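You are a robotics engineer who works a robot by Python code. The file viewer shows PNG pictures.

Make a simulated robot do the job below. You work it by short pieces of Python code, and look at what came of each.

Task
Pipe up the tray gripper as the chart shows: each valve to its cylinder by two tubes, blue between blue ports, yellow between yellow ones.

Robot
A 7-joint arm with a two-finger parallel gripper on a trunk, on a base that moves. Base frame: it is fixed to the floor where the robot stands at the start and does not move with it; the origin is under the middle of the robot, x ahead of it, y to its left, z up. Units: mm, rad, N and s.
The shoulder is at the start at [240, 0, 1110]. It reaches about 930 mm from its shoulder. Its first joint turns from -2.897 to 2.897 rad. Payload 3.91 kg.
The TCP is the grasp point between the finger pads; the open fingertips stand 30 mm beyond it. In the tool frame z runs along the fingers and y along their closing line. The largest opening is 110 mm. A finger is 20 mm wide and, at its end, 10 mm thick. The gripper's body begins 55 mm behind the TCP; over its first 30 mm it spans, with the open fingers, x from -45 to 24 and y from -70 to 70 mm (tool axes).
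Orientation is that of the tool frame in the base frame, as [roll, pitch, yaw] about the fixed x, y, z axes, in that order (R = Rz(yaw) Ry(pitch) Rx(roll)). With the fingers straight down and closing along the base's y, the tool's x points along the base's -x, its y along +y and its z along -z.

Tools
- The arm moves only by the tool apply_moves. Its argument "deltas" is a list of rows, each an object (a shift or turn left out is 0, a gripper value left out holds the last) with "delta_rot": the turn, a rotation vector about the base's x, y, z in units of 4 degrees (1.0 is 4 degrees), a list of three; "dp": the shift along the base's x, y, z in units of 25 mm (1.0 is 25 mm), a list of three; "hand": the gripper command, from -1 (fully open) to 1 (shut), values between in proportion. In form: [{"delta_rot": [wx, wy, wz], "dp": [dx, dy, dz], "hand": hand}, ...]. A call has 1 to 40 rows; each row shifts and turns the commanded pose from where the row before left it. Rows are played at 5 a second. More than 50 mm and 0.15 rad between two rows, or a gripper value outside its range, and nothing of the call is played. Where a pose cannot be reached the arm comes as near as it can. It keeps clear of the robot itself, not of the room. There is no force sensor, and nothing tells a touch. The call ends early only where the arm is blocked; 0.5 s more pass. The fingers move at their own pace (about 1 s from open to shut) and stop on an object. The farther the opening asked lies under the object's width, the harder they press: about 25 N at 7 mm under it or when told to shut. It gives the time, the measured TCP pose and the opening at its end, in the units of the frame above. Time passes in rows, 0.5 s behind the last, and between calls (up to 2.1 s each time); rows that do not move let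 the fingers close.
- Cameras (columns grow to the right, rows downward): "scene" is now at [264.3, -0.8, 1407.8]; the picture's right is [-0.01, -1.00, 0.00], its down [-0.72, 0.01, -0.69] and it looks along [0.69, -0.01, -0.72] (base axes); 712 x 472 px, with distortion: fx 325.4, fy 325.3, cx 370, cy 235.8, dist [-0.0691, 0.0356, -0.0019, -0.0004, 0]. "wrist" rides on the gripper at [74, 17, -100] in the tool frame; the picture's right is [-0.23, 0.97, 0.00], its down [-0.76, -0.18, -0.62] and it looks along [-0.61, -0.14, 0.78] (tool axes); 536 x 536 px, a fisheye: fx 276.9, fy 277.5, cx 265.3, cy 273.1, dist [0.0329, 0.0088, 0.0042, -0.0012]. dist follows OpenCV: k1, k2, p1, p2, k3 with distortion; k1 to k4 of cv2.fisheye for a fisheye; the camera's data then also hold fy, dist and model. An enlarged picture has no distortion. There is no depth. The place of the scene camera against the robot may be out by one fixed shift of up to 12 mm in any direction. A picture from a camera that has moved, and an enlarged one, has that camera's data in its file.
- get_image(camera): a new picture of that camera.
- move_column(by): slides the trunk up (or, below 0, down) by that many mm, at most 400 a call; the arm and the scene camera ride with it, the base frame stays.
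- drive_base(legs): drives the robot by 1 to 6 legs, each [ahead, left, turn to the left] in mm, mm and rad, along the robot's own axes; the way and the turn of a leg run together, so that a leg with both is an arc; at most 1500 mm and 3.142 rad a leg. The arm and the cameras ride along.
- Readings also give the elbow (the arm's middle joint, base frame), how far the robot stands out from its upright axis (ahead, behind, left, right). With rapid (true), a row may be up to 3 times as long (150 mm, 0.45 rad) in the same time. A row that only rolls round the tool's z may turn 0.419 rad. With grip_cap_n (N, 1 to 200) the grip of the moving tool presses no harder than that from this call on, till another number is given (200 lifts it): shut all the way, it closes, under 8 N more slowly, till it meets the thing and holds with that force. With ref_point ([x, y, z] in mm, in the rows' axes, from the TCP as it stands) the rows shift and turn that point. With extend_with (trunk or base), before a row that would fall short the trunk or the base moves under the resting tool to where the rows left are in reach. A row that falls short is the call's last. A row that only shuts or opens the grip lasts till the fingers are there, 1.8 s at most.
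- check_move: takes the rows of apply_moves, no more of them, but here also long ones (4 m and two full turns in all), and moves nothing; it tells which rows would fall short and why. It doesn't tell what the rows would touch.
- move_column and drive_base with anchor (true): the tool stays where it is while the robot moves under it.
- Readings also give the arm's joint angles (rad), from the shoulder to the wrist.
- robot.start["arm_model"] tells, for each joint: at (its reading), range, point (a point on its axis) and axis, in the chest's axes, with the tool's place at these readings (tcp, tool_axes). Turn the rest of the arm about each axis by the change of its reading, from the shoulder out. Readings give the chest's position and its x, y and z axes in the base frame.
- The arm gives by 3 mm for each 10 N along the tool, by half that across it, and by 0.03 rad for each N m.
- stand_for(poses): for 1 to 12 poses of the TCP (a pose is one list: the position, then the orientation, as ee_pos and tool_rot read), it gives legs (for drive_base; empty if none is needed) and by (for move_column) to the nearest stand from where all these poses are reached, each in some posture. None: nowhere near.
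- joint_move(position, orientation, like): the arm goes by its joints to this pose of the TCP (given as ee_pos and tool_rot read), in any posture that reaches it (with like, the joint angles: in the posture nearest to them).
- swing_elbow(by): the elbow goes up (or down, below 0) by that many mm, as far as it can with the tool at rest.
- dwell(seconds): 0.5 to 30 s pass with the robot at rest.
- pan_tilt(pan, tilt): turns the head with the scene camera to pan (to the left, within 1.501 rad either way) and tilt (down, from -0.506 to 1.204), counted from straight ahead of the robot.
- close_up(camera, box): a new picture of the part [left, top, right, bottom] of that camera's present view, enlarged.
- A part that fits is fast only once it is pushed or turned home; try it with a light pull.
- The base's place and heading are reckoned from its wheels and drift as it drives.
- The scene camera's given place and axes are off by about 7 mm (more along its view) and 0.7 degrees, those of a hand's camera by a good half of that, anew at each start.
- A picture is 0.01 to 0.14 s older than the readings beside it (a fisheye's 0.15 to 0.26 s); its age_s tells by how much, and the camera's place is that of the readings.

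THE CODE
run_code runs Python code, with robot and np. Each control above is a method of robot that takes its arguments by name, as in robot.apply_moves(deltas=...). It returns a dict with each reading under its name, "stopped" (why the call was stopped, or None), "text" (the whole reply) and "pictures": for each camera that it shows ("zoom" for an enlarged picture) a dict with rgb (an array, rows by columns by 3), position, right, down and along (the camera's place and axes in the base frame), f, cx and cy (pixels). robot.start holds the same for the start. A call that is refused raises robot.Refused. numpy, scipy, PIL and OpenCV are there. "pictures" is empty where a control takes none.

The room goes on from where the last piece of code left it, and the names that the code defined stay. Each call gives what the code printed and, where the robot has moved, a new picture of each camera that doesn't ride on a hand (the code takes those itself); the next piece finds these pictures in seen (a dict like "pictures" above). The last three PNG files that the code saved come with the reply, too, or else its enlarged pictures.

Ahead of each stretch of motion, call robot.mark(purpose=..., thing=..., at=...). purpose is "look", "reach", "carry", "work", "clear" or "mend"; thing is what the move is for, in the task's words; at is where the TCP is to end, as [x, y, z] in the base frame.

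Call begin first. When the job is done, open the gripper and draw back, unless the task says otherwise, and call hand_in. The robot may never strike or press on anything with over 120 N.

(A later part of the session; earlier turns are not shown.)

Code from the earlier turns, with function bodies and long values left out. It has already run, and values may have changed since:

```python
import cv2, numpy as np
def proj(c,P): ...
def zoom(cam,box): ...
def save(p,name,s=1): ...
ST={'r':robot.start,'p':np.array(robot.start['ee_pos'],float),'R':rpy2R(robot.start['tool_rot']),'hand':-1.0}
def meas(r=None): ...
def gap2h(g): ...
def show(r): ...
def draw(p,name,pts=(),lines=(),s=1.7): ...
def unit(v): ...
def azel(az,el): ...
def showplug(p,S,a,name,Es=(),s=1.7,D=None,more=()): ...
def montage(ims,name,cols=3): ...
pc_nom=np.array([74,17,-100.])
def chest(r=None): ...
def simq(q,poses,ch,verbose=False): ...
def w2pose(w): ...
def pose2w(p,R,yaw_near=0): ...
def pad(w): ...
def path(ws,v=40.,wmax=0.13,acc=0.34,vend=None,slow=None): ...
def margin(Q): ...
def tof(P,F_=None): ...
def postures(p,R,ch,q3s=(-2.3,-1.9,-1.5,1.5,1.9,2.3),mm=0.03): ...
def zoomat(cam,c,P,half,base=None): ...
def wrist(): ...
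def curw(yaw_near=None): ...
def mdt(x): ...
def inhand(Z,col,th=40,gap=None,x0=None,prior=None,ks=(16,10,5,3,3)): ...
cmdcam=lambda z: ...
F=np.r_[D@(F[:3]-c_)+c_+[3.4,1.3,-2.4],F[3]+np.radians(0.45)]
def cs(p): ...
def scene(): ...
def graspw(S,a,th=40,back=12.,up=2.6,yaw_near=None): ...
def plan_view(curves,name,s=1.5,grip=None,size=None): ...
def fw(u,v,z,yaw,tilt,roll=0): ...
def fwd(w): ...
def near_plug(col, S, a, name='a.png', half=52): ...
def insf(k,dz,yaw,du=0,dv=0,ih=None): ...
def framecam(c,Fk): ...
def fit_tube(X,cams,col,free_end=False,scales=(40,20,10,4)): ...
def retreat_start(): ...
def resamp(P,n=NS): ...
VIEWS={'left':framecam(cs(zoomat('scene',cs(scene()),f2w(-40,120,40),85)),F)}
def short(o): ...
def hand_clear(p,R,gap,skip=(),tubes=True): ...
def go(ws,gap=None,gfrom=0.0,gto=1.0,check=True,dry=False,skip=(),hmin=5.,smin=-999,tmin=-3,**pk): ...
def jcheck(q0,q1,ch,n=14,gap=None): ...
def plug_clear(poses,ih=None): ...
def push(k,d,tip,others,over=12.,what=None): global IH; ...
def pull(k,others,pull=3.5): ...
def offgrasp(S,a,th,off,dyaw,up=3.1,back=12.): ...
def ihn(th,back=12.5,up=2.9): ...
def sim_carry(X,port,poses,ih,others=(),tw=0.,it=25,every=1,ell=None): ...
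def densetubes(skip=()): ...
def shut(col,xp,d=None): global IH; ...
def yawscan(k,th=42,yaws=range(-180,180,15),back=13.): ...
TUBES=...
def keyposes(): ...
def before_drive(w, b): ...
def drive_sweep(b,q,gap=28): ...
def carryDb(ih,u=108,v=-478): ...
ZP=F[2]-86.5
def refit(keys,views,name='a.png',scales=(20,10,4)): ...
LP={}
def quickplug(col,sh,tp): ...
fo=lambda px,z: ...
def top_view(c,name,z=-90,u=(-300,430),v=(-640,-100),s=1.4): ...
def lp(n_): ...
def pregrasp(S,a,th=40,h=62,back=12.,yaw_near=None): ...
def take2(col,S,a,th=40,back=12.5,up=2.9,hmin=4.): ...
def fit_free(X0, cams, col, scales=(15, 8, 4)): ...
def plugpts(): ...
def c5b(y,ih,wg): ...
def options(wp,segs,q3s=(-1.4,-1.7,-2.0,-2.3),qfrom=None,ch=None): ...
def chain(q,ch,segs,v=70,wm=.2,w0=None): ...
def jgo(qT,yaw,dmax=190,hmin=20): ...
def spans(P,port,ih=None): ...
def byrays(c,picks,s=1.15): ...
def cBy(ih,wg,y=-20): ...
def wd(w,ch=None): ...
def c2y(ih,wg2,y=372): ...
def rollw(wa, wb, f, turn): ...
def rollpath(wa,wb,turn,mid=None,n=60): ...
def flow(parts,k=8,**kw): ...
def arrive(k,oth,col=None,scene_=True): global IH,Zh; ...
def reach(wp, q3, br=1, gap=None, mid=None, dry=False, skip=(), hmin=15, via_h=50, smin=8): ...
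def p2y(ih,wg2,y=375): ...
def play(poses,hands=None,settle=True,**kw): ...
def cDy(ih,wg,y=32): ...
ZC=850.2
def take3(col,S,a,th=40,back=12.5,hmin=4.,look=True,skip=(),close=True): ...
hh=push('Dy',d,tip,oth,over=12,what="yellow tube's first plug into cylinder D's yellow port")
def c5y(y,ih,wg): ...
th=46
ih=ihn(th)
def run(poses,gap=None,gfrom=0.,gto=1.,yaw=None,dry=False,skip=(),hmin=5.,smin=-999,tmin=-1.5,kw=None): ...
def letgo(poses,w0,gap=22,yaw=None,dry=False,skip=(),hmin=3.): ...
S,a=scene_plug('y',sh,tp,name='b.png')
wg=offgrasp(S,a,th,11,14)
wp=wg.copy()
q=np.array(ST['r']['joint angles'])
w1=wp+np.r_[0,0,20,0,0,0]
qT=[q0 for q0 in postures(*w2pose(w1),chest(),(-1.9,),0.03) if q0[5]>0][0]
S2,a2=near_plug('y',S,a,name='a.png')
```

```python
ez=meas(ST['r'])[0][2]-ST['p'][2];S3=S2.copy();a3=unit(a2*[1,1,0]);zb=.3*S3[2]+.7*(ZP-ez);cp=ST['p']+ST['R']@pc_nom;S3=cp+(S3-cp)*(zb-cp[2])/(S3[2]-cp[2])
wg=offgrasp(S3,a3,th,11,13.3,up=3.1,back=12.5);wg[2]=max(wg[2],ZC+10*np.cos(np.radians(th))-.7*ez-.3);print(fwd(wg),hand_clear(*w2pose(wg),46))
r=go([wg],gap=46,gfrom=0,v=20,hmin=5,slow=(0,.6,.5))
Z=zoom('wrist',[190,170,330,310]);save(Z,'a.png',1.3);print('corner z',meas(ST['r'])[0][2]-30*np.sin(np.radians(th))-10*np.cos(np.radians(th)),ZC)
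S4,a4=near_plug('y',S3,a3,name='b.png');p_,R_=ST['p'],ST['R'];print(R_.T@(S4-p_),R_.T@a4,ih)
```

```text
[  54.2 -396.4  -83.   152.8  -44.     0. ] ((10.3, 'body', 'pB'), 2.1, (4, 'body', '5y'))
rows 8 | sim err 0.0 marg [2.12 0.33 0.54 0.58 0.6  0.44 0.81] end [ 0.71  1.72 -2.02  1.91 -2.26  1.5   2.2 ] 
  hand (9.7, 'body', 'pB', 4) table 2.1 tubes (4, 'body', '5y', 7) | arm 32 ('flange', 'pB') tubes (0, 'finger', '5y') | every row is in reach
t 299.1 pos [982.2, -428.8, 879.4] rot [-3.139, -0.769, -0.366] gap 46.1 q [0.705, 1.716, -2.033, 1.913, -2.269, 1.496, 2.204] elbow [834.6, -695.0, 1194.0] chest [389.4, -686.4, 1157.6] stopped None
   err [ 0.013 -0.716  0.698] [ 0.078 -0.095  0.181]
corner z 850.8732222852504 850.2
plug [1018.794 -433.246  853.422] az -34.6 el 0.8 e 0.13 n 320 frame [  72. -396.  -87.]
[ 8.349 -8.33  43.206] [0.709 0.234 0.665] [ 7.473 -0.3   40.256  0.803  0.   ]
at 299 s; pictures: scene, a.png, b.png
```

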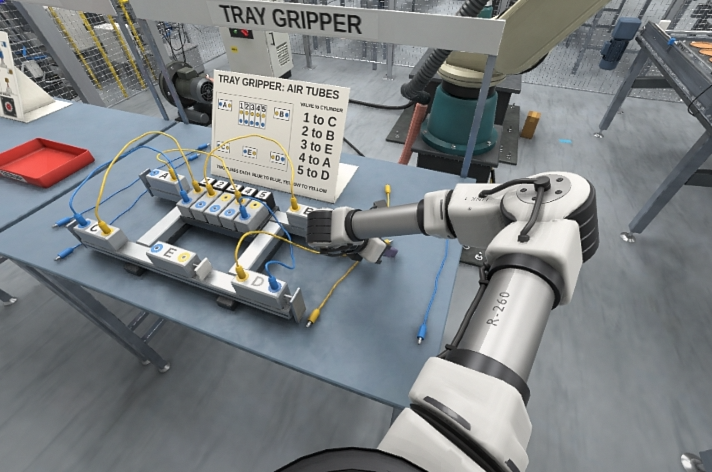

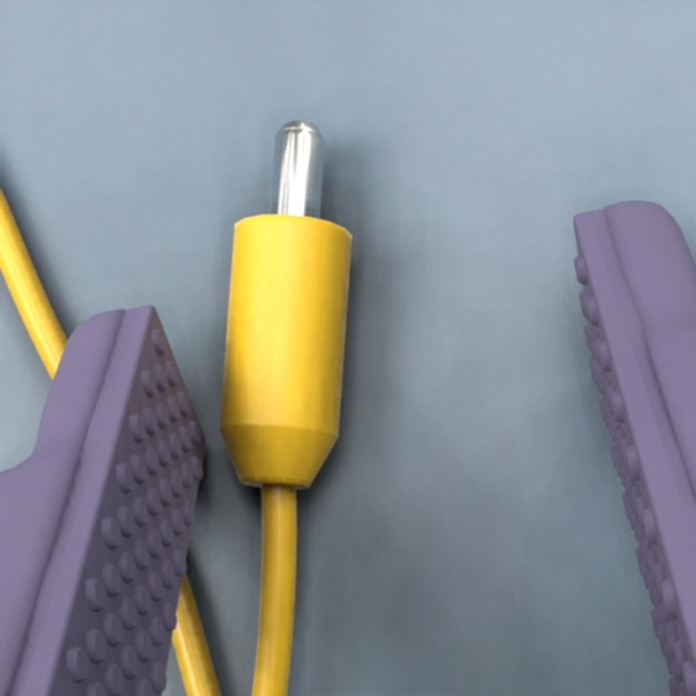

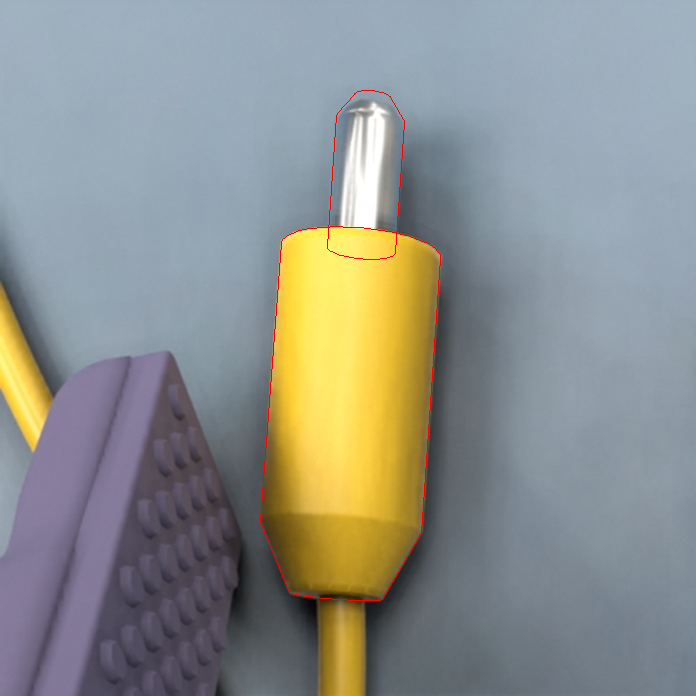

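```python
dd=2.5*azel(np.radians(curw()[3]+180),0)+np.array([0,0,-.8])
x0=ihn(th);x=shut('y',x0,None) if False else None
rows=[{'dp':[float(v)/25 for v in dd]},{'hand':gap2h(0)}];ST['p']=ST['p']+dd
r=robot.apply_moves(deltas=rows);ST['r']=r;ST['hand']=gap2h(0);show(r)
Zh=zoom('wrist',[210,180,320,290]);xp=ihn(th,12.5,3.6)
x,E,c=inhand(Zh,'y',x0=xp,ks=(30,20,12,6,3,3),prior=lambda x:np.array([(x[3]-xp[3])/np.radians(.7),(np.linalg.norm(x[:3]-pc_nom)-np.linalg.norm(xp[:3]-pc_nom))/1.5,(x[4]+.008)/.02]));showplug(c,*mdt(x),'b.png',s=1.3,Es=E[::6]);IH=x;print(x)
```

```text
t 300.1 pos [984.6, -429.7, 877.8] rot [3.141, -0.773, -0.367] gap 12.9 q [0.705, 1.714, -2.035, 1.906, -2.272, 1.492, 2.201] elbow [835.1, -693.5, 1191.2] chest [389.3, -686.5, 1157.6] stopped None
in hand: shoulder [10.34  -1.156 43.26 ] angle 46.55 side -2.86 | tips 16.7 behind shoulder, axis 2.5 below tips, y at grip -0.26 e 0.21 180
[10.34  -1.156 43.26   0.812 -0.05 ]
at 300 s; pictures: scene, b.png
```

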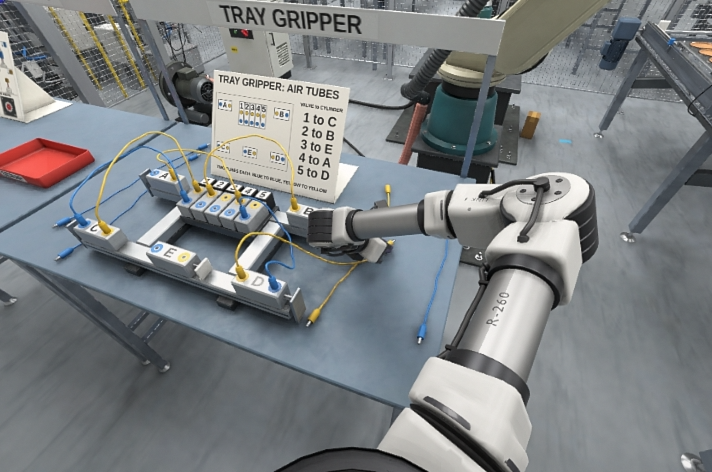

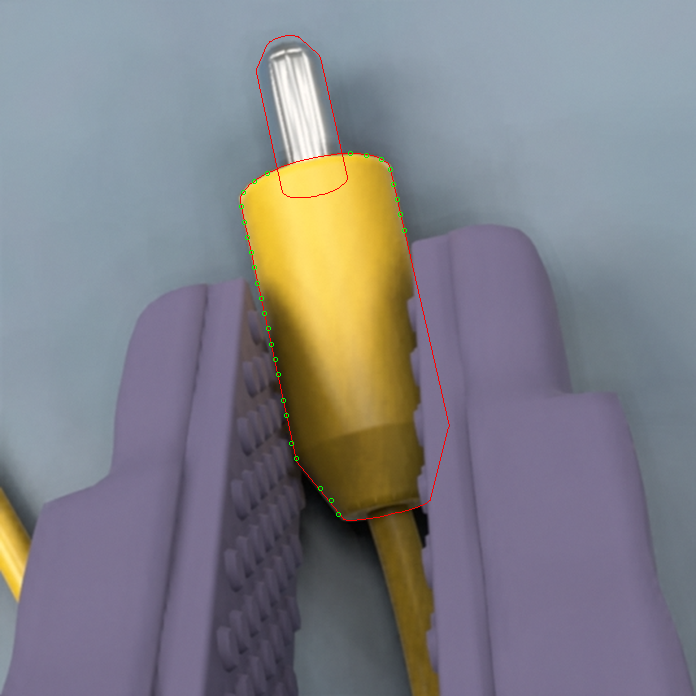

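```python
robot.mark(purpose='reach',thing="free plug of cylinder D's yellow tube (firmer grip)",at=[float(v) for v in ST['p']+4.5*azel(np.radians(curw()[3]+180),0)])
dd=4.8*azel(np.radians(curw()[3]+180),0)
rows=[{'hand':gap2h(19)},{'dp':[float(v)/25*.8 for v in dd]},{'dp':[float(v)/25*.2 for v in dd]},{'hand':gap2h(0)}];ST['p']=ST['p']+dd
r=robot.apply_moves(deltas=rows);ST['r']=r;ST['hand']=gap2h(0);show(r)
Zh=zoom('wrist',[210,180,320,290]);xp=ihn(th,12.5,2.8)
x,E,c=inhand(Zh,'y',x0=xp,ks=(30,20,12,6,3,3),prior=lambda x:np.array([(x[3]-xp[3])/np.radians(.7),(np.linalg.norm(x[:3]-pc_nom)-np.linalg.norm(xp[:3]-pc_nom))/1.5,(x[4]+.008)/.02]));showplug(c,*mdt(x),'b.png',s=1.3,Es=E[::6]);IH=x;print(x)
```

```text
t 302.2 pos [988.3, -429.9, 878.7] rot [3.142, -0.77, -0.368] gap 12.8 q [0.71, 1.716, -2.035, 1.897, -2.272, 1.482, 2.189] elbow [834.9, -697.6, 1194.9] chest [389.3, -686.3, 1157.6] stopped None
in hand: shoulder [ 7.584 -0.269 40.635] angle 46.19 side -0.48 | tips 12.8 behind shoulder, axis 2.4 below tips, y at grip -0.12 e 0.31 169
[ 7.584 -0.269 40.635  0.806 -0.008]
at 302 s; pictures: scene, b.png
```

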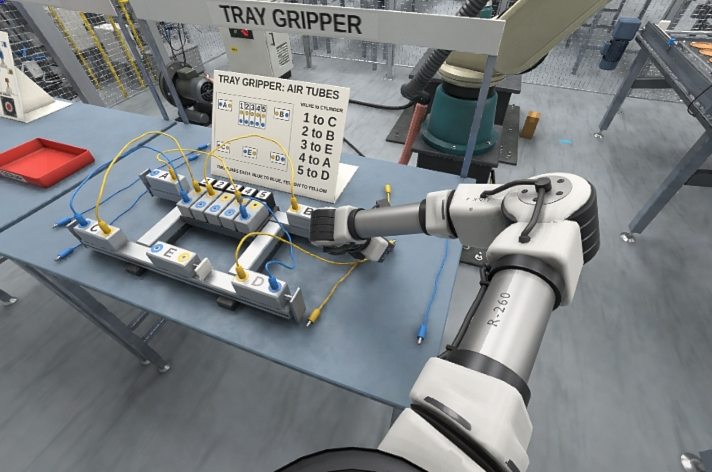

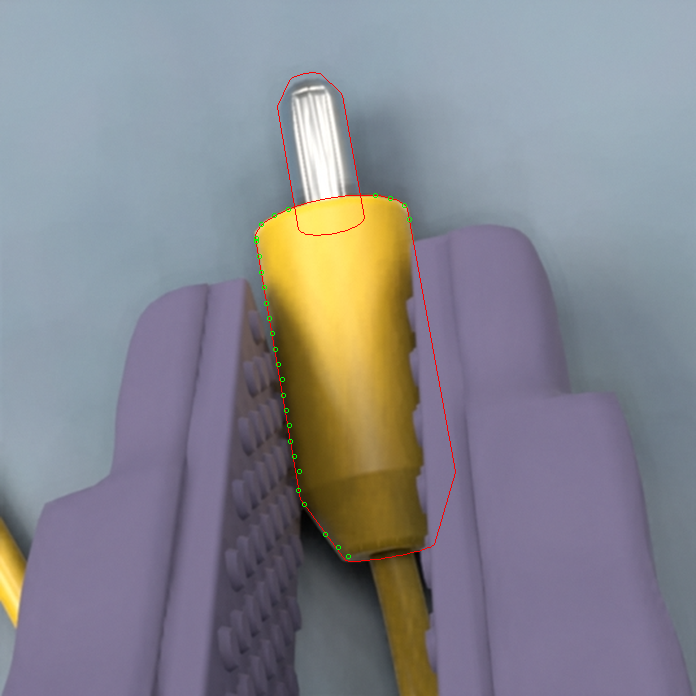

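```python
wg=curw();print(fwd(wg))
oth_=densetubes(('5y',))+plugpts();res={}
for y in (90,105,120,135):
    P=path([wg]+c5y(y,IH,wg));out,tw=sim_carry(TUBES['5y'],'Dy',P,IH,oth_);res[y]=out
    sk=('valves',);print(y,len(P),'tw %.0f'%np.degrees(tw),out[-1][::3].round().astype(int).tolist(),[hand_clear(*w2pose(pad(insf('5y',dz,y))),g,skip=sk+('5y',)) for dz,g in((0,19),(26,13))])
print(spans(P,'Dy'))
```

```text
[  60.7 -399.8  -83.8  152.8  -44.     0. ]
90 22 tw 82 [[-189, -180, 30], [-182, -144, 70], [-171, -88, 66], [-149, -36, 53], [-107, 2, 59], [-57, 3, 85], [-19, -35, 102], [-1, -80, 75]] [((1.5, 'tip', 'coils'), 97.5, (1, 'finger', '5b')), ((19.6, 'tip', 'plug 5b'), 123.5, (6, 'finger', '5b'))]
105 21 tw 75 [[-189, -180, 30], [-184, -145, 71], [-174, -88, 68], [-153, -36, 56], [-110, 2, 63], [-59, 2, 88], [-20, -36, 103], [-1, -80, 75]] [((1.5, 'tip', 'coils'), 97.5, (2, 'body', '2y')), ((22.0, 'tip', 'plug 5b'), 123.5, (5, 'body', '2y'))]
120 21 tw 67 [[-189, -180, 30], [-186, -145, 72], [-178, -88, 70], [-157, -35, 60], [-114, 1, 66], [-62, 1, 90], [-22, -37, 103], [-1, -80, 75]] [((1.5, 'tip', 'coils'), 97.5, (1, 'body', '2y')), ((24.1, 'tip', 'plug 5b'), 123.5, (8, 'body', '2y'))]
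135 20 tw 59 [[-189, -180, 30], [-188, -145, 72], [-182, -88, 73], [-160, -35, 63], [-117, 1, 69], [-64, -1, 91], [-23, -38, 104], [-1, -80, 75]] [((1.5, 'tip', 'coils'), 97.5, (1, 'body', '2y')), ((26.3, 'tip', 'plug 4y'), 123.5, (11, 'body', '2y'))]
[332, 323, 312, 305, 304, 306, 306, 307, 307, 308, 308, 307, 298, 282, 267, 249, 231, 219, 214, 213]
at 302 s; pictures: none, as the robot has not moved
```

```python
u,v,_,y0=fwd(wg)[:4]
def tail(y): return [insf('5y',85,y,10,-16),insf('5y',50,y,1,-2),insf('5y',26,y)]
V={
'A':lambda y:[fw(u-6,v,-40,y0,-42),fw(20,-405,60,158,-15),fw(-25,-400,125,160,22),fw(5,-335,140,145,44),fw(50,-225,140,y+8,44)]+tail(y),
'B':lambda y:[fw(u-6,v,-40,y0,-42),fw(10,-415,50,165,-15),fw(-45,-420,100,170,22),fw(-10,-350,120,150,44),fw(45,-235,130,y+8,44)]+tail(y),
'C':lambda y:[fw(u-6,v,-40,y0,-42),fw(20,-405,60,158,-15),fw(-30,-390,125,160,25),fw(-30,-310,150,145,44),fw(0,-200,150,y+8,44)]+tail(y),
'D':lambda y:[fw(u-6,v,-40,y0,-42),fw(30,-400,60,152,-20),fw(10,-380,150,150,15),fw(20,-310,190,135,40),fw(40,-200,170,y+4,44)]+tail(y),
}
q=np.array(ST['r']['joint angles']);cur=[];cols=[(255,0,0),(0,150,0),(0,0,255),(150,0,150)]
for (n,fn),col in zip(V.items(),cols):
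    y=120;P=path([wg]+fn(y));out,tw=sim_carry(TUBES['5y'],'Dy',P,IH,oth_);res[n]=out;Q,E=simq(q,P,chest())
    print(n,len(P),'err %.0f'%E.max(),margin(Q).min(0).round(2),'tw %.0f'%np.degrees(tw),out[-1][::3].round().astype(int).tolist(),spans(P,'Dy')[::2]);cur.append((out[-1],col))
plan_view(cur+[(X,(120,120,120)) for k,X in TUBES.items() if k!='5y'],'a.png',s=1.0);
```

```text
A 25 err 0 [1.9  0.3  0.55 0.6  0.61 0.14 0.82] tw 95 [[-189, -180, 30], [-179, -209, 76], [-144, -254, 81], [-91, -269, 69], [-40, -243, 69], [-14, -195, 85], [-4, -139, 99], [0, -89, 75]] [333, 313, 300, 293, 287, 286, 289, 280, 271, 269, 243, 219, 213]
B 26 err 0 [1.84 0.29 0.55 0.57 0.61 0.15 0.82] tw 95 [[-189, -180, 30], [-179, -209, 76], [-144, -254, 81], [-91, -269, 69], [-40, -243, 69], [-14, -195, 85], [-4, -139, 99], [0, -89, 75]] [333, 313, 300, 295, 288, 285, 286, 274, 263, 266, 251, 231, 214]
C 24 err 0 [1.9  0.3  0.55 0.6  0.61 0.17 0.82] tw 95 [[-189, -180, 30], [-179, -209, 76], [-144, -254, 81], [-91, -269, 69], [-40, -243, 69], [-14, -195, 85], [-4, -139, 99], [0, -89, 75]] [333, 313, 299, 293, 285, 280, 274, 252, 231, 232, 230, 214]
D 24 err 0 [1.94 0.29 0.54 0.61 0.61 0.18 0.82] tw 67 [[-189, -180, 30], [-186, -145, 72], [-178, -88, 70], [-157, -35, 60], [-114, 1, 66], [-62, 1, 90], [-22, -37, 103], [-1, -80, 75]] [333, 314, 298, 296, 298, 304, 306, 298, 280, 261, 230, 214]
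at 302 s; pictures: a.png
```

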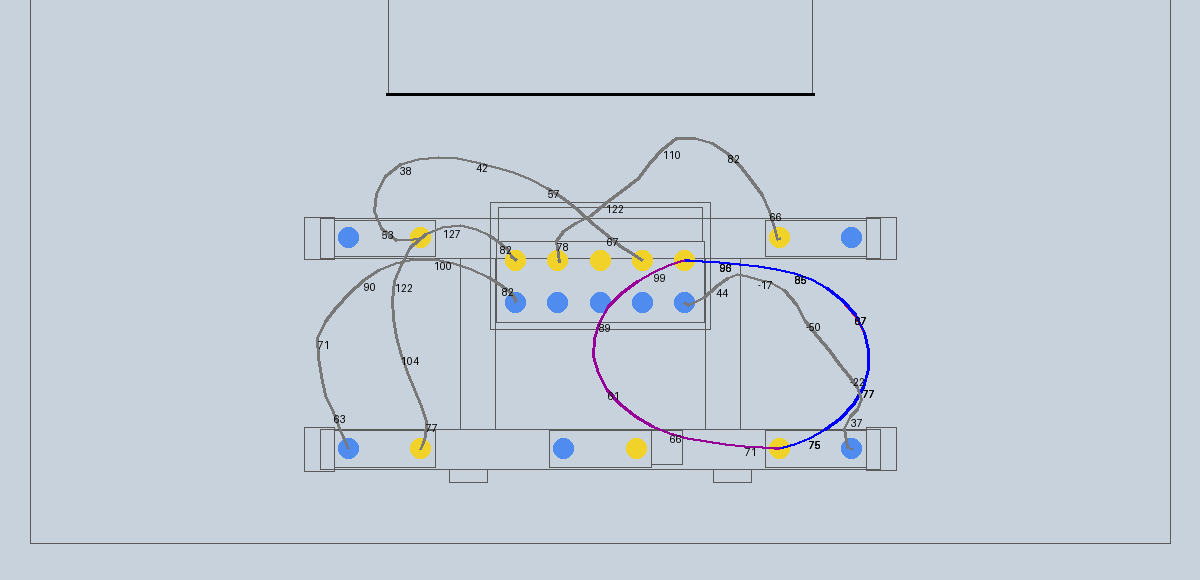

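```python
y=122;ws=[fw(u-5,v,-40,y0,-42),fw(12,-412,50,163,-15),fw(-40,-415,102,168,22),fw(-10,-348,128,150,44),fw(42,-235,142,y+8,44)]+tail(y)
P=path([wg]+ws,v=40,slow=(1,1,.45));print(spans(P,'Dy'),plug_clear(P[2:]));Q=run(P,yaw=y,dry=True,skip=('5y',))
print([hand_clear(p,R,13,('5y',))[2][0] for p,R in P]);print([round(wd(pose2w(p,R))) for p,R in P[::2]])
out,tw=sim_carry(TUBES['5y'],'Dy',P,IH,oth_);print(out[-1][::3].round().astype(int).tolist())
```

```text
[333, 327, 320, 311, 304, 299, 296, 292, 288, 285, 283, 284, 286, 283, 278, 272, 266, 266, 268, 265, 255, 244, 233, 224, 218, 214, 213] (np.float64(12.5), 'valves', 24)
rows 27 | sim err 0.0 marg [1.85 0.3  0.55 0.58 0.61 0.14 0.82] end [ 0.37  1.57 -1.62  1.04 -0.78  1.22  1.87] 
  hand (10.2, 'body', 'pB', 0) table 4.4 tubes (8, 'body', '2y', 26) | arm 35 ('flange', 'pB') tubes (7, 'body', '2y') | every row is in reach
[104, 107, 112, 126, 147, 162, 178, 192, 193, 189, 188, 189, 192, 192, 191, 187, 159, 130, 104, 78, 54, 50, 56, 36, 24, 14, 8]
[475, 466, 453, 466, 494, 525, 570, 614, 640, 663, 669, 664, 660, 660]
[[-189, -180, 30], [-179, -209, 76], [-144, -254, 81], [-90, -269, 70], [-40, -243, 70], [-13, -195, 86], [-4, -139, 99], [0, -89, 75]]
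at 302 s; pictures: scene
```

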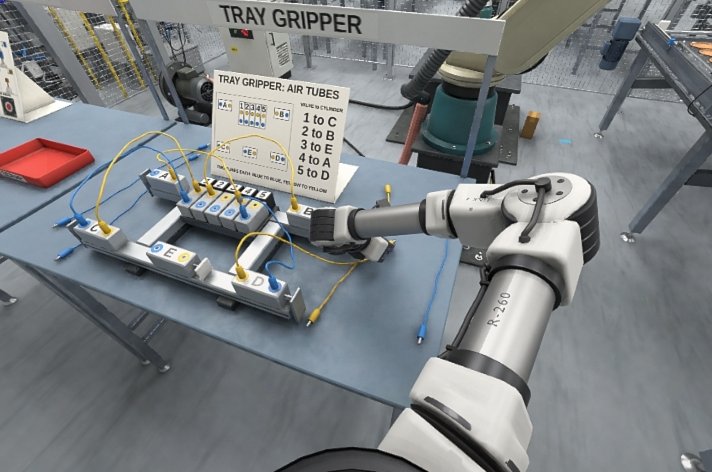

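```python
robot.mark(purpose='carry',thing="yellow tube's second plug to valve 5's yellow port",at=[float(v) for v in P[-1][0]])
r=run(P,yaw=y,skip=('5y',))
oth=('4b','3b','3y','2b');d,tip=arrive('5y',oth);save(wrist(),'c.png',1.4)
```

```text
rows 27 | sim err 0.0 marg [1.85 0.3  0.55 0.58 0.61 0.14 0.82] end [ 0.37  1.57 -1.62  1.04 -0.78  1.22  1.87] 
  hand (10.2, 'body', 'pB', 0) table 4.4 tubes (8, 'body', '2y', 26) | arm 35 ('flange', 'pB') tubes (7, 'body', '2y') | every row is in reach
t 308.1 pos [928.2, -149.7, 998.5] rot [3.132, 0.802, -0.91] gap 12.8 q [0.374, 1.599, -1.656, 1.045, -0.744, 1.204, 1.868] elbow [835.8, -576.8, 1158.9] chest [389.2, -687.6, 1154.7] stopped None
   err [-0.843  0.328 -1.209] [-0.122 -0.224  0.079]
in hand: shoulder [ 7.211 -0.319 41.056] angle 44.74 side -0.08 | tips 12.9 behind shoulder, axis 2.7 below tips, y at grip -0.30 e 0.27 80
pnp [-0.225  0.463 -0.318  0.006 -0.01   0.003] [('5y', 110, 0.29), ('4b', 59, 0.23), ('3b', 0, None), ('3y', 71, 0.42), ('2b', 0, None)]
shoulder - port [ 1.433  0.446 25.366] tip [ 1.364  0.398 11.872] | tool - commanded [ 1.343  0.331 -0.481]
at 308 s; pictures: scene, b.png, a.png, c.png
```

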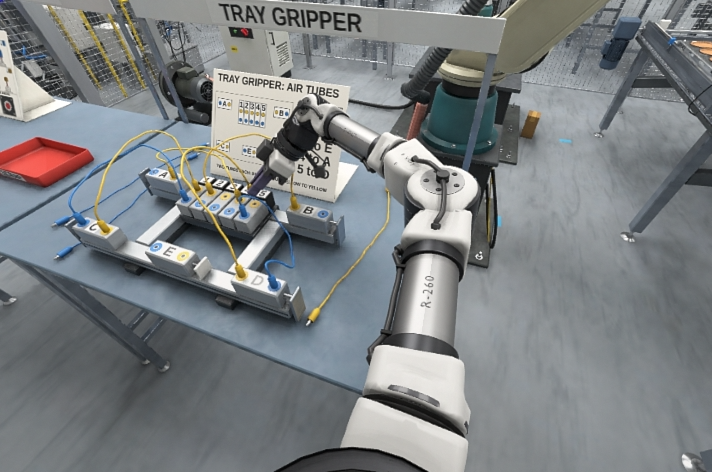

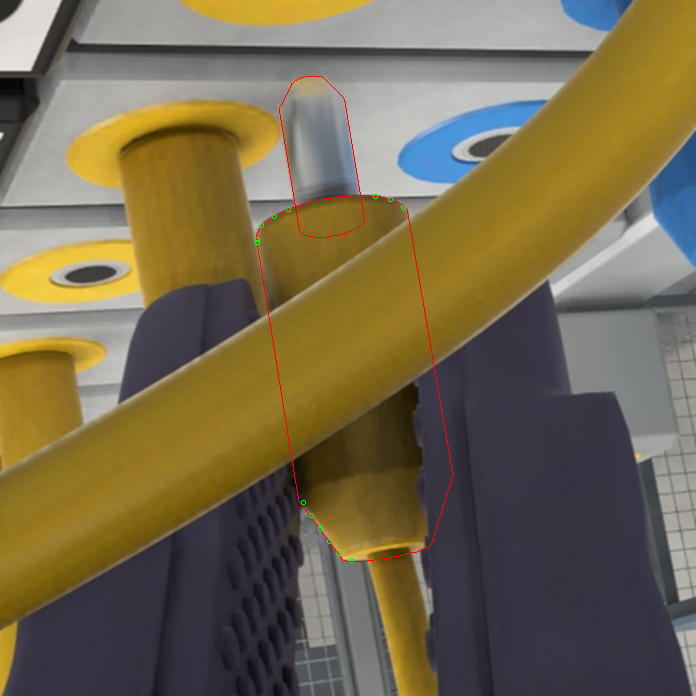

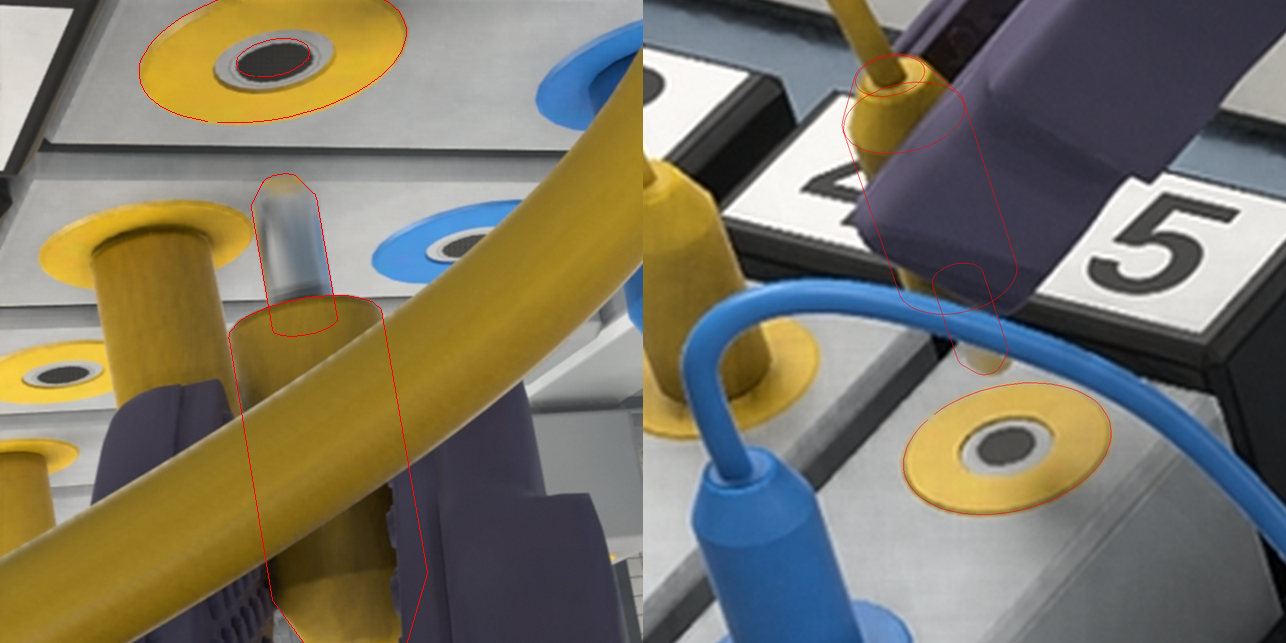

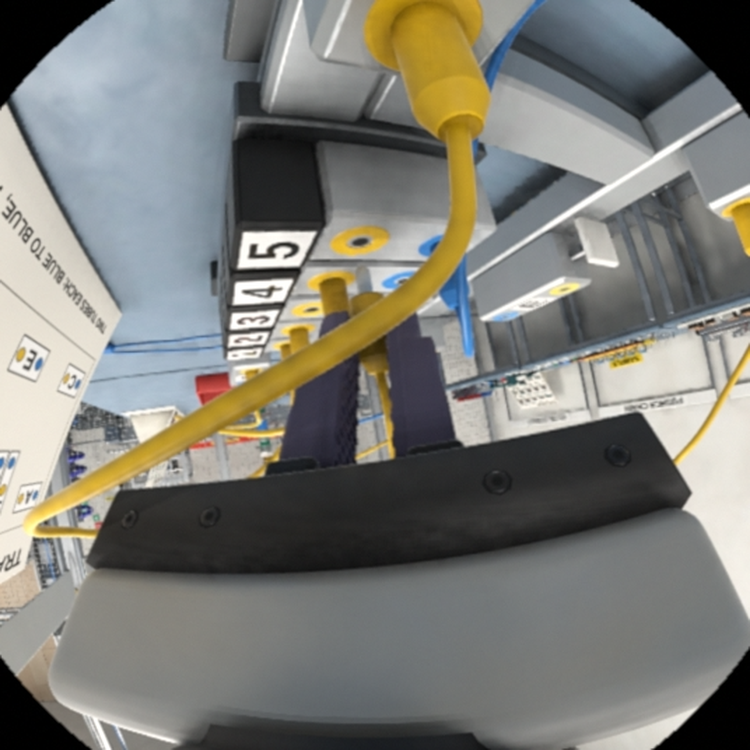

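```python
W=wrist();S_=scene();VIEWS['5yW']=framecam(cmdcam(W),F);VIEWS['5yS']=framecam(cs(S_),F)
Z=zoom('scene',[170,120,330,290]);VIEWS['5yZ']=framecam(cs(Z),F)
X0=resamp(np.array([[-189,-180,30],[-185,-178,90],[-160,-160,160],[-100,-125,205],[-40,-95,170],[-5,-85,110],[0,-84,56]]),22)
X=fit_tube(X0,[VIEWS['5yW'],VIEWS['5yS']],'y',scales=(30,15,8,4));print(X[::2].round().tolist())
montage([draw(VIEWS[v],None,lines=[proj(VIEWS[v],X)],s=1.15) for v in('5yW','5yZ')],'a.png',2)
```

```text
[[-189.0, -180.0, 30.0], [-186.0, -183.0, 67.0], [-176.0, -167.0, 98.0], [-161.0, -136.0, 108.0], [-138.0, -117.0, 134.0], [-125.0, -92.0, 160.0], [-88.0, -89.0, 176.0], [-51.0, -72.0, 174.0], [-32.0, -46.0, 150.0], [-23.0, -46.0, 112.0], [-14.0, -66.0, 78.0], [0.0, -84.0, 56.0]]
at 308 s; pictures: a.png
```

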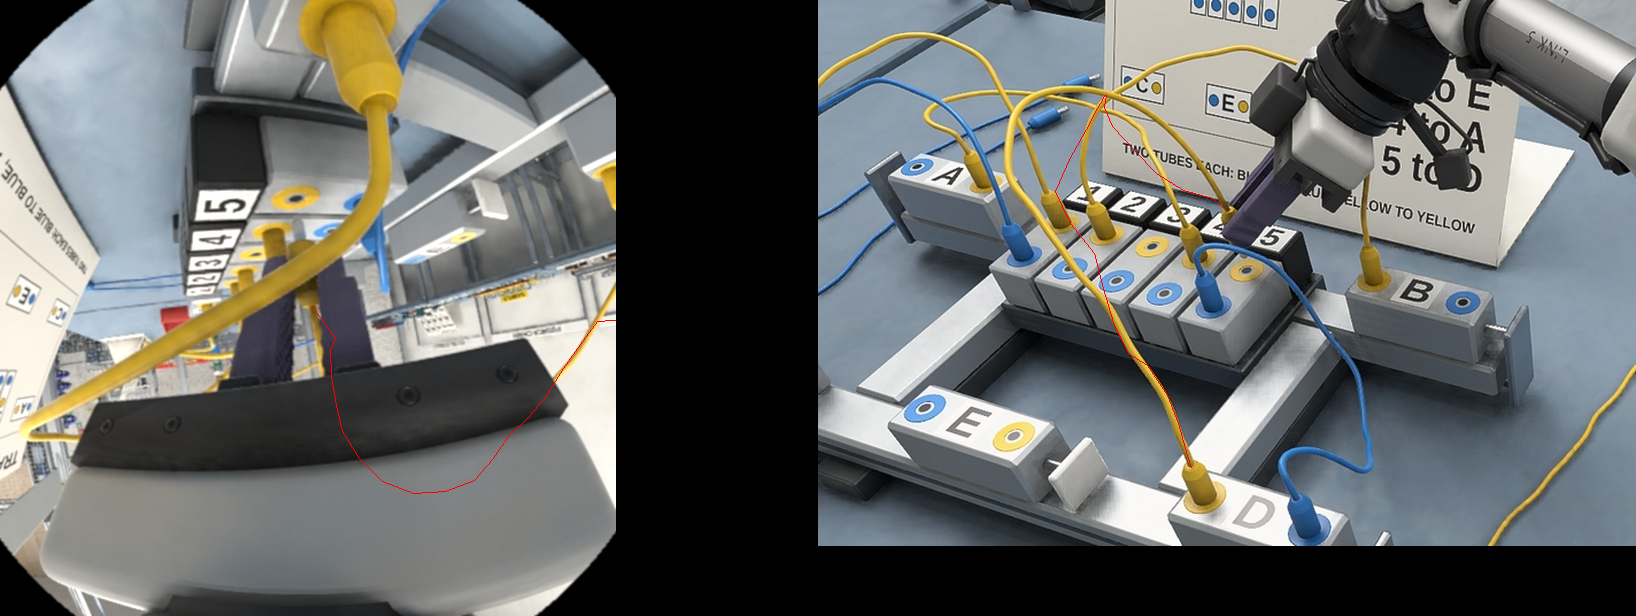

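```python
hh=push('5y',d,tip,oth,over=12,what="yellow tube's second plug into valve 5's yellow port")
if abs(hh)<0.9: pull('5y',oth)
```

```text
tilt fix 0.0 hand (1.7, 'tip', 'coils', 4) (-1, 'body', '2y', 4)
Traceback (most recent call last):
  File "code213", line 1, in <module>
    hh=push('5y',d,tip,oth,over=12,what="yellow tube's second plug into valve 5's yellow port")
AssertionError
at 308 s; pictures: none, as the robot has not moved
```

```python
hh=push('5y',d,tip,oth,over=12,what="yellow tube's second plug into valve 5's yellow port",skip=('coils',))
if abs(hh)<0.9: pull('5y',oth)
```

```text
tilt fix 0.0 hand (19.1, 'tip', 'plug 5b', 3) (-1, 'body', '2y', 4)
t 309.9 pos [926.3, -149.7, 975.3] rot [-3.138, 0.823, -0.902] gap 12.8 q [0.379, 1.55, -1.663, 1.047, -0.75, 1.173, 1.829] elbow [834.7, -578.7, 1144.7] chest [388.3, -687.2, 1154.9] stopped None
   err [-1.345  0.75  12.956] [ 1.145  0.108 -0.014]
pnp [ 1.097 -2.49   0.097 -0.014 -0.008 -0.004] [('5y', 49, 0.14), ('4b', 26, 0.4), ('3b', 0, None), ('3y', 31, 0.55), ('2b', 0, None)]
shoulder - port [-0.306  0.668 -0.217] tip [ -0.429   0.907 -13.708] | tool - commanded [ 1.115  0.244 10.83 ]
plug stands -0.17 over the port (e 0.24 n 100)
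t 310.7 pos [924.8, -150.0, 974.4] rot [3.13, 0.803, -0.91] gap 12.8 q [0.374, 1.566, -1.67, 1.051, -0.756, 1.182, 1.847] elbow [836.1, -577.8, 1147.9] chest [390.1, -685.7, 1154.7] stopped None
   err [-2.845  0.45  -3.444] [-0.126 -0.126  0.161]
pnp [ 0.96   0.475  0.822  0.005 -0.008  0.001] [('5y', 50, 0.19), ('4b', 26, 0.36), ('3b', 0, None), ('3y', 29, 0.4), ('2b', 0, None)]
shoulder - port [-0.341  0.769 -0.189] tip [ -0.404   0.746 -13.683] | tool - commanded [ 0.976  1.033 -4.198]
plug stands -0.09 over the port (e 0.31 n 91)
HOLDS | pull taken up 3.7 mm
at 311 s; pictures: scene, a.png, b.png
```

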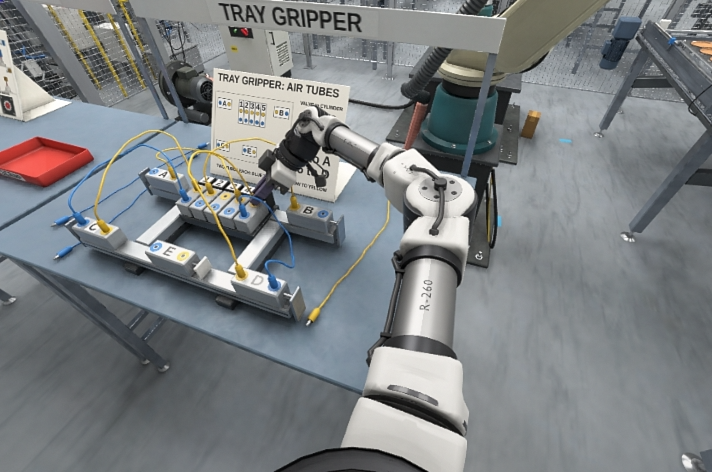

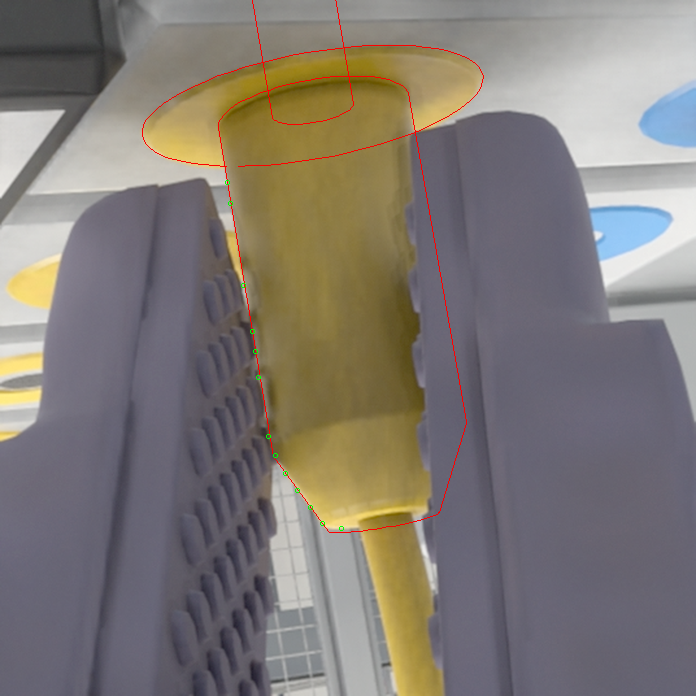

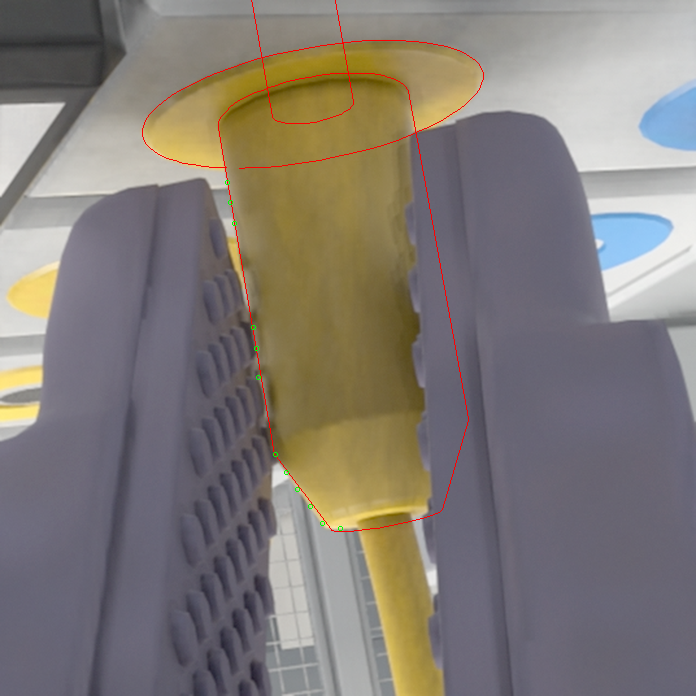

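```python
TUBES['5y']=resamp(np.array([[-189,-180,30],[-186,-180,67],[-172,-160,105],[-150,-120,140],[-120,-80,165],[-80,-58,170],[-40,-55,150],[-15,-68,110],[-3,-82,65],[0,-84,30]]),22)
yawscan('Bb',42,range(-90,120,15));yawscan('2b',42,range(-90,120,10))
Sn,an=lp('R1n');print(tof(Sn),LP.keys())
th=42;ih=ihn(th);wg=graspw(Sn,an,th,12.5,2.9,yaw_near=0);wp=pregrasp(Sn,an,th,62,yaw_near=0);print(fwd(wg))
def cBb(ih,wg,y=10):
    u,v,_,y0=fwd(wg)[:4];return [fw(u-3,v,-40,y0,-45),fw(u-15,v+10,55,y0,-12),fw(u+20,v+65,105,y0-3,22),fw(-40,-340,105,y-4,40),insf('Bb',62,y,-8,-14,ih),insf('Bb',42,y,-1,-2,ih),insf('Bb',26,y,ih=ih)]
w_,zt=retreat_start();print(fwd(w_))
wr=[w_,w_+np.r_[-20*zt+[0,0,16],0,0,0],fw(25,-175,140,112,40)];Pr=path(wr,v=36,slow=(1,0,.45))
Q=letgo(Pr,w_,19,yaw=112,skip=('5y','valves','coils'),dry=True)
for y in (0,20):
    print(y);options(wp,[('g',[wg]),('c',cBb(ih,wg,y)),('p',[insf('Bb',-10,y,ih=ih)])],q3s=(-1.4,-1.7,-2.0,-2.3),qfrom=Q[-1])
```

```text
Bb 42 -90:1/36 -75:-1/10 -60:2/19 -45:18/36 -30:33/32 -15:32/30 0:14/40 15:14/40 30:40/40 45:40/40 60:40/40 75:40/40 90:40/40 105:40/40
2b 42 -90:0/0 -30:9/25 -20:13/26 -10:16/28 0:19/30 10:21/31 20:22/24 30:21/10 40:13/0 50:7/1 60:1/0 70:-1/0 80:0/1 90:1/1 100:0/1 110:0/-1
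[-152.326 -529.76   -86.5  ] dict_keys(['R2r', 'YR3n', 'YR3f', 'YR1n', 'YR1f', 'YR2n', 'YR2f', 'R1n', 'R1f'])
[-139.8 -529.8  -83.8   -0.3  -48.     0. ]
[ -0.3 -86.7  13.5 122.   46.2   0.5]
rows 11 | sim err 0.0 marg [2.25 0.35 0.9  1.01 2.11 0.76 0.91] end [ 0.61  1.82 -1.62  1.27 -0.73  1.21  2.09] 
  hand (16.4, 'tip', 'plug 5b', 0) (22.9, 'tip', 'plug 5y', 0) table 99.9 tubes (0, 'body', '2y', 0) (9, 'body', '2y', 0) | arm 84 ('flange', 'B') tubes (-6, 'body', '2y') | every row is in reach
0
[ 1.07  1.8  -2.    1.65  2.38 -1.73  0.76] g:0/0.32(J6)/1.1/69/0.1 c:0/0.11(J4)/1.5/132/0.3 p:0/0.60(J4)/0.5/102/0.1 [ 0.54  1.95 -1.95  1.97  1.03 -1.27  1.96] {'dev': 248, 'len': 866, 'hand': ((67.4, 'tip', 'chart', 10), 18.8, (77, 'tip', '2y', 0))}
[ 1.07  1.8  -2.    1.65 -0.76  1.73 -2.38] g:0/0.31(J6)/1.1/69/0.1 c:0/0.11(J4)/1.5/132/0.3 p:0/0.60(J4)/0.5/102/0.1 [ 0.54  1.95 -1.95  1.97 -2.11  1.27 -1.19] {'dev': 36, 'len': 408, 'hand': ((49.9, 'tip', 'pB', 8), 62.7, (55, 'tip', '2y', 1))}
[ 0.92  2.02 -2.3   1.66  2.61 -1.57  0.54] g:0/0.28(J5)/0.9/69/0.1 c:0/0.11(J4)/1.5/132/0.3 p:0/0.60(J4)/0.5/102/0.1 [ 0.54  1.95 -1.95  1.97  1.03 -1.27  1.95] {'dev': 233, 'len': 845, 'hand': ((60.2, 'tip', 'chart', 10), 17.3, (76, 'tip', '2y', 0))}
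[ 0.92  2.02 -2.3   1.66 -0.53  1.57 -2.6 ] g:0/0.41(J7)/0.9/69/0.1 c:0/0.11(J4)/1.5/132/0.3 p:0/0.60(J4)/0.5/102/0.1 [ 0.54  1.95 -1.95  1.97 -2.11  1.27 -1.19] {'dev': 40, 'len': 411, 'hand': ((38.6, 'tip', 'pB', 9), 61.5, (50, 'tip', '2y', 2))}
20
[ 1.07  1.8  -2.    1.65  2.38 -1.73  0.76] g:0/0.32(J6)/1.1/69/0.1 c:0/0.11(J4)/1.5/131/0.2 p:0/0.51(J4)/0.7/99/0.1 [ 0.71  1.93 -1.91  2.06  0.92 -1.03  1.66] {'dev': 248, 'len': 866, 'hand': ((67.4, 'tip', 'chart', 10), 18.8, (77, 'tip', '2y', 0))}
[ 1.07  1.8  -2.    1.65 -0.76  1.73 -2.38] g:0/0.31(J6)/1.1/69/0.1 c:0/0.11(J4)/1.5/131/0.2 p:0/0.51(J4)/0.7/99/0.1 [ 0.71  1.93 -1.91  2.06 -2.22  1.03 -1.48] {'dev': 36, 'len': 408, 'hand': ((49.9, 'tip', 'pB', 8), 62.7, (55, 'tip', '2y', 1))}
[ 0.92  2.02 -2.3   1.66  2.61 -1.57  0.54] g:0/0.28(J5)/0.9/69/0.1 c:0/0.11(J4)/1.5/131/0.2 p:0/0.51(J4)/0.7/99/0.1 [ 0.71  1.92 -1.91  2.06  0.92 -1.03  1.66] {'dev': 233, 'len': 845, 'hand': ((60.2, 'tip', 'chart', 10), 17.3, (76, 'tip', '2y', 0))}
[ 0.92  2.02 -2.3   1.66 -0.53  1.57 -2.6 ] g:0/0.41(J7)/0.9/69/0.1 c:0/0.11(J4)/1.5/131/0.2 p:0/0.51(J4)/0.7/99/0.1 [ 0.71  1.92 -1.91  2.06 -2.22  1.03 -1.48] {'dev': 40, 'len': 411, 'hand': ((38.6, 'tip', 'pB', 9), 61.5, (50, 'tip', '2y', 2))}
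at 311 s; pictures: scene
```

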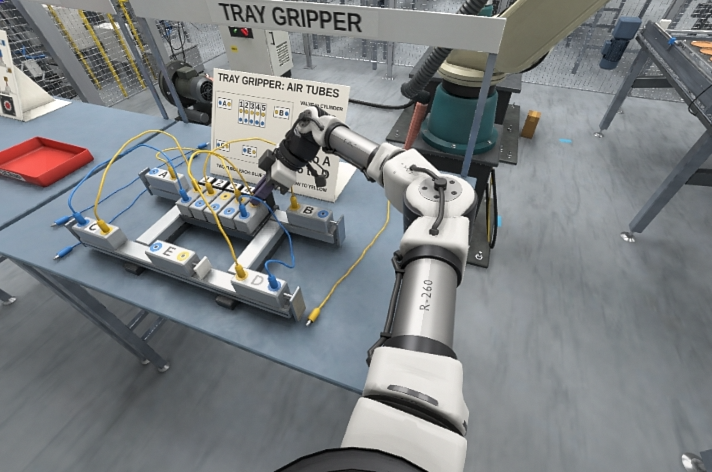

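```python
robot.mark(purpose='clear',thing="yellow plug in valve 5's yellow port",at=[float(v) for v in Pr[-1][0]])
r=letgo(Pr,w_,20,yaw=112,skip=('5y','valves','coils'))
W=wrist();S_=scene();VIEWS['5yW2']=framecam(cmdcam(W),F);VIEWS['5yS2']=framecam(cs(S_),F)
Z=zoom('scene',[170,120,330,290]);VIEWS['5yZ2']=framecam(cs(Z),F)
montage([draw(VIEWS[v],None,lines=[proj(VIEWS[v],TUBES[k]) for k in TUBES],s=1.15) for v in('5yW2','5yZ2')],'a.png',2)
```

```text
rows 11 | sim err 0.0 marg [2.25 0.35 0.9  1.01 2.11 0.76 0.91] end [ 0.61  1.82 -1.62  1.27 -0.73  1.21  2.09] 
  hand (16.1, 'tip', 'plug 5b', 0) (23.0, 'tip', 'plug 5y', 0) table 99.9 tubes (0, 'body', '2y', 0) (9, 'body', '2y', 0) | arm 84 ('flange', 'B') tubes (-6, 'body', '2y') | every row is in reach
t 313.6 pos [958.4, -236.2, 1103.9] rot [3.141, 0.694, -1.079] gap 19.9 q [0.611, 1.813, -1.607, 1.262, -0.74, 1.222, 2.098] elbow [829.5, -660.0, 1239.1] chest [390.5, -686.5, 1152.8] stopped None
   err [ 0.526 -0.633  0.815]
at 314 s; pictures: scene, a.png
```

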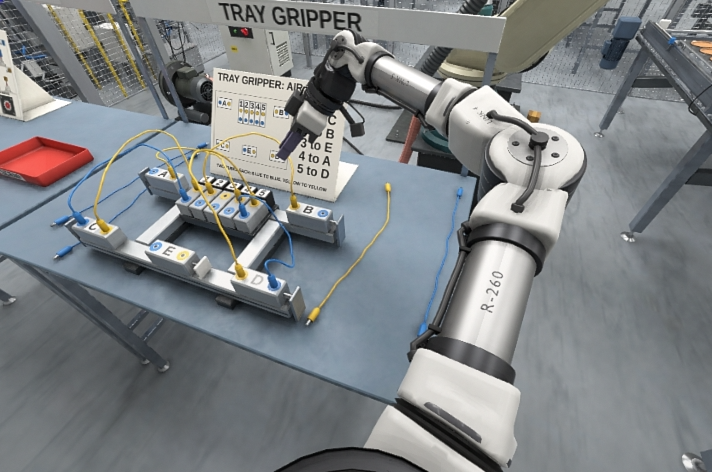

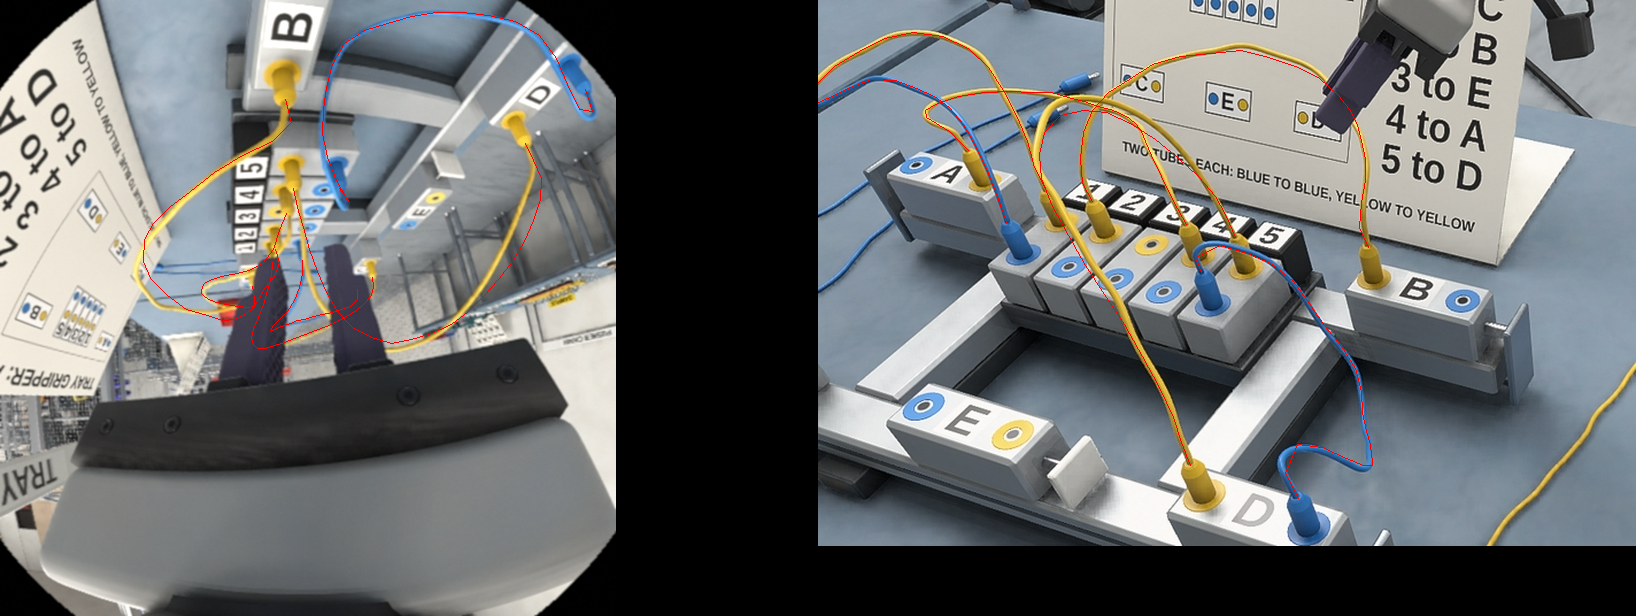

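```python
refit(['5y','2y'],['5yW2','5yS2'],scales=(10,6,4),name='b.png')
S_=scene();c_=cs(S_);Sn,an=lp('R1n');print(proj(c_,Sn),proj(c_,Sn+14*an))
Z=zoomat('scene',c_,Sn-10*an,45);save(Z,'a.png')
q=np.array(ST['r']['joint angles'])
for q3 in (-2.0,-2.15):
    qT=[q0 for q0 in postures(*w2pose(wp),chest(),(q3,),0.03) if q0[5]>0][0];print(qT.round(2),jcheck(q,qT,chest(),gap=20))
```

```text
5y [[-189, -180, 30], [-169, -163, 83], [-138, -141, 127], [-126, -95, 154], [-88, -64, 176], [-36, -57, 154], [-6, -68, 106], [-2, -85, 49]]
2y [[22, -180, 30], [42, -174, 62], [88, -139, 75], [121, -103, 107], [99, -52, 120], [54, -13, 110], [43, 28, 84], [14, 43, 42]]
[420.475 336.986] [418.681 343.42 ]
[ 1.07  1.8  -2.    1.66 -0.76  1.73 -2.38] {'dev': 36, 'sink': 0, 'tubes': (51, 'finger', '2y'), 'hand': ((50.4, 'tip', 'pB', 8), 62.5, (51, 'tip', '2y', 3)), 'len': 408, 'arm': 131}
[ 1.    1.93 -2.15  1.66 -0.64  1.64 -2.49] {'dev': 37, 'sink': 0, 'tubes': (49, 'finger', '2y'), 'hand': ((46.0, 'tip', 'pB', 9), 62.0, (48, 'tip', '2y', 3)), 'len': 409, 'arm': 131}
at 314 s; pictures: b.png, a.png
```

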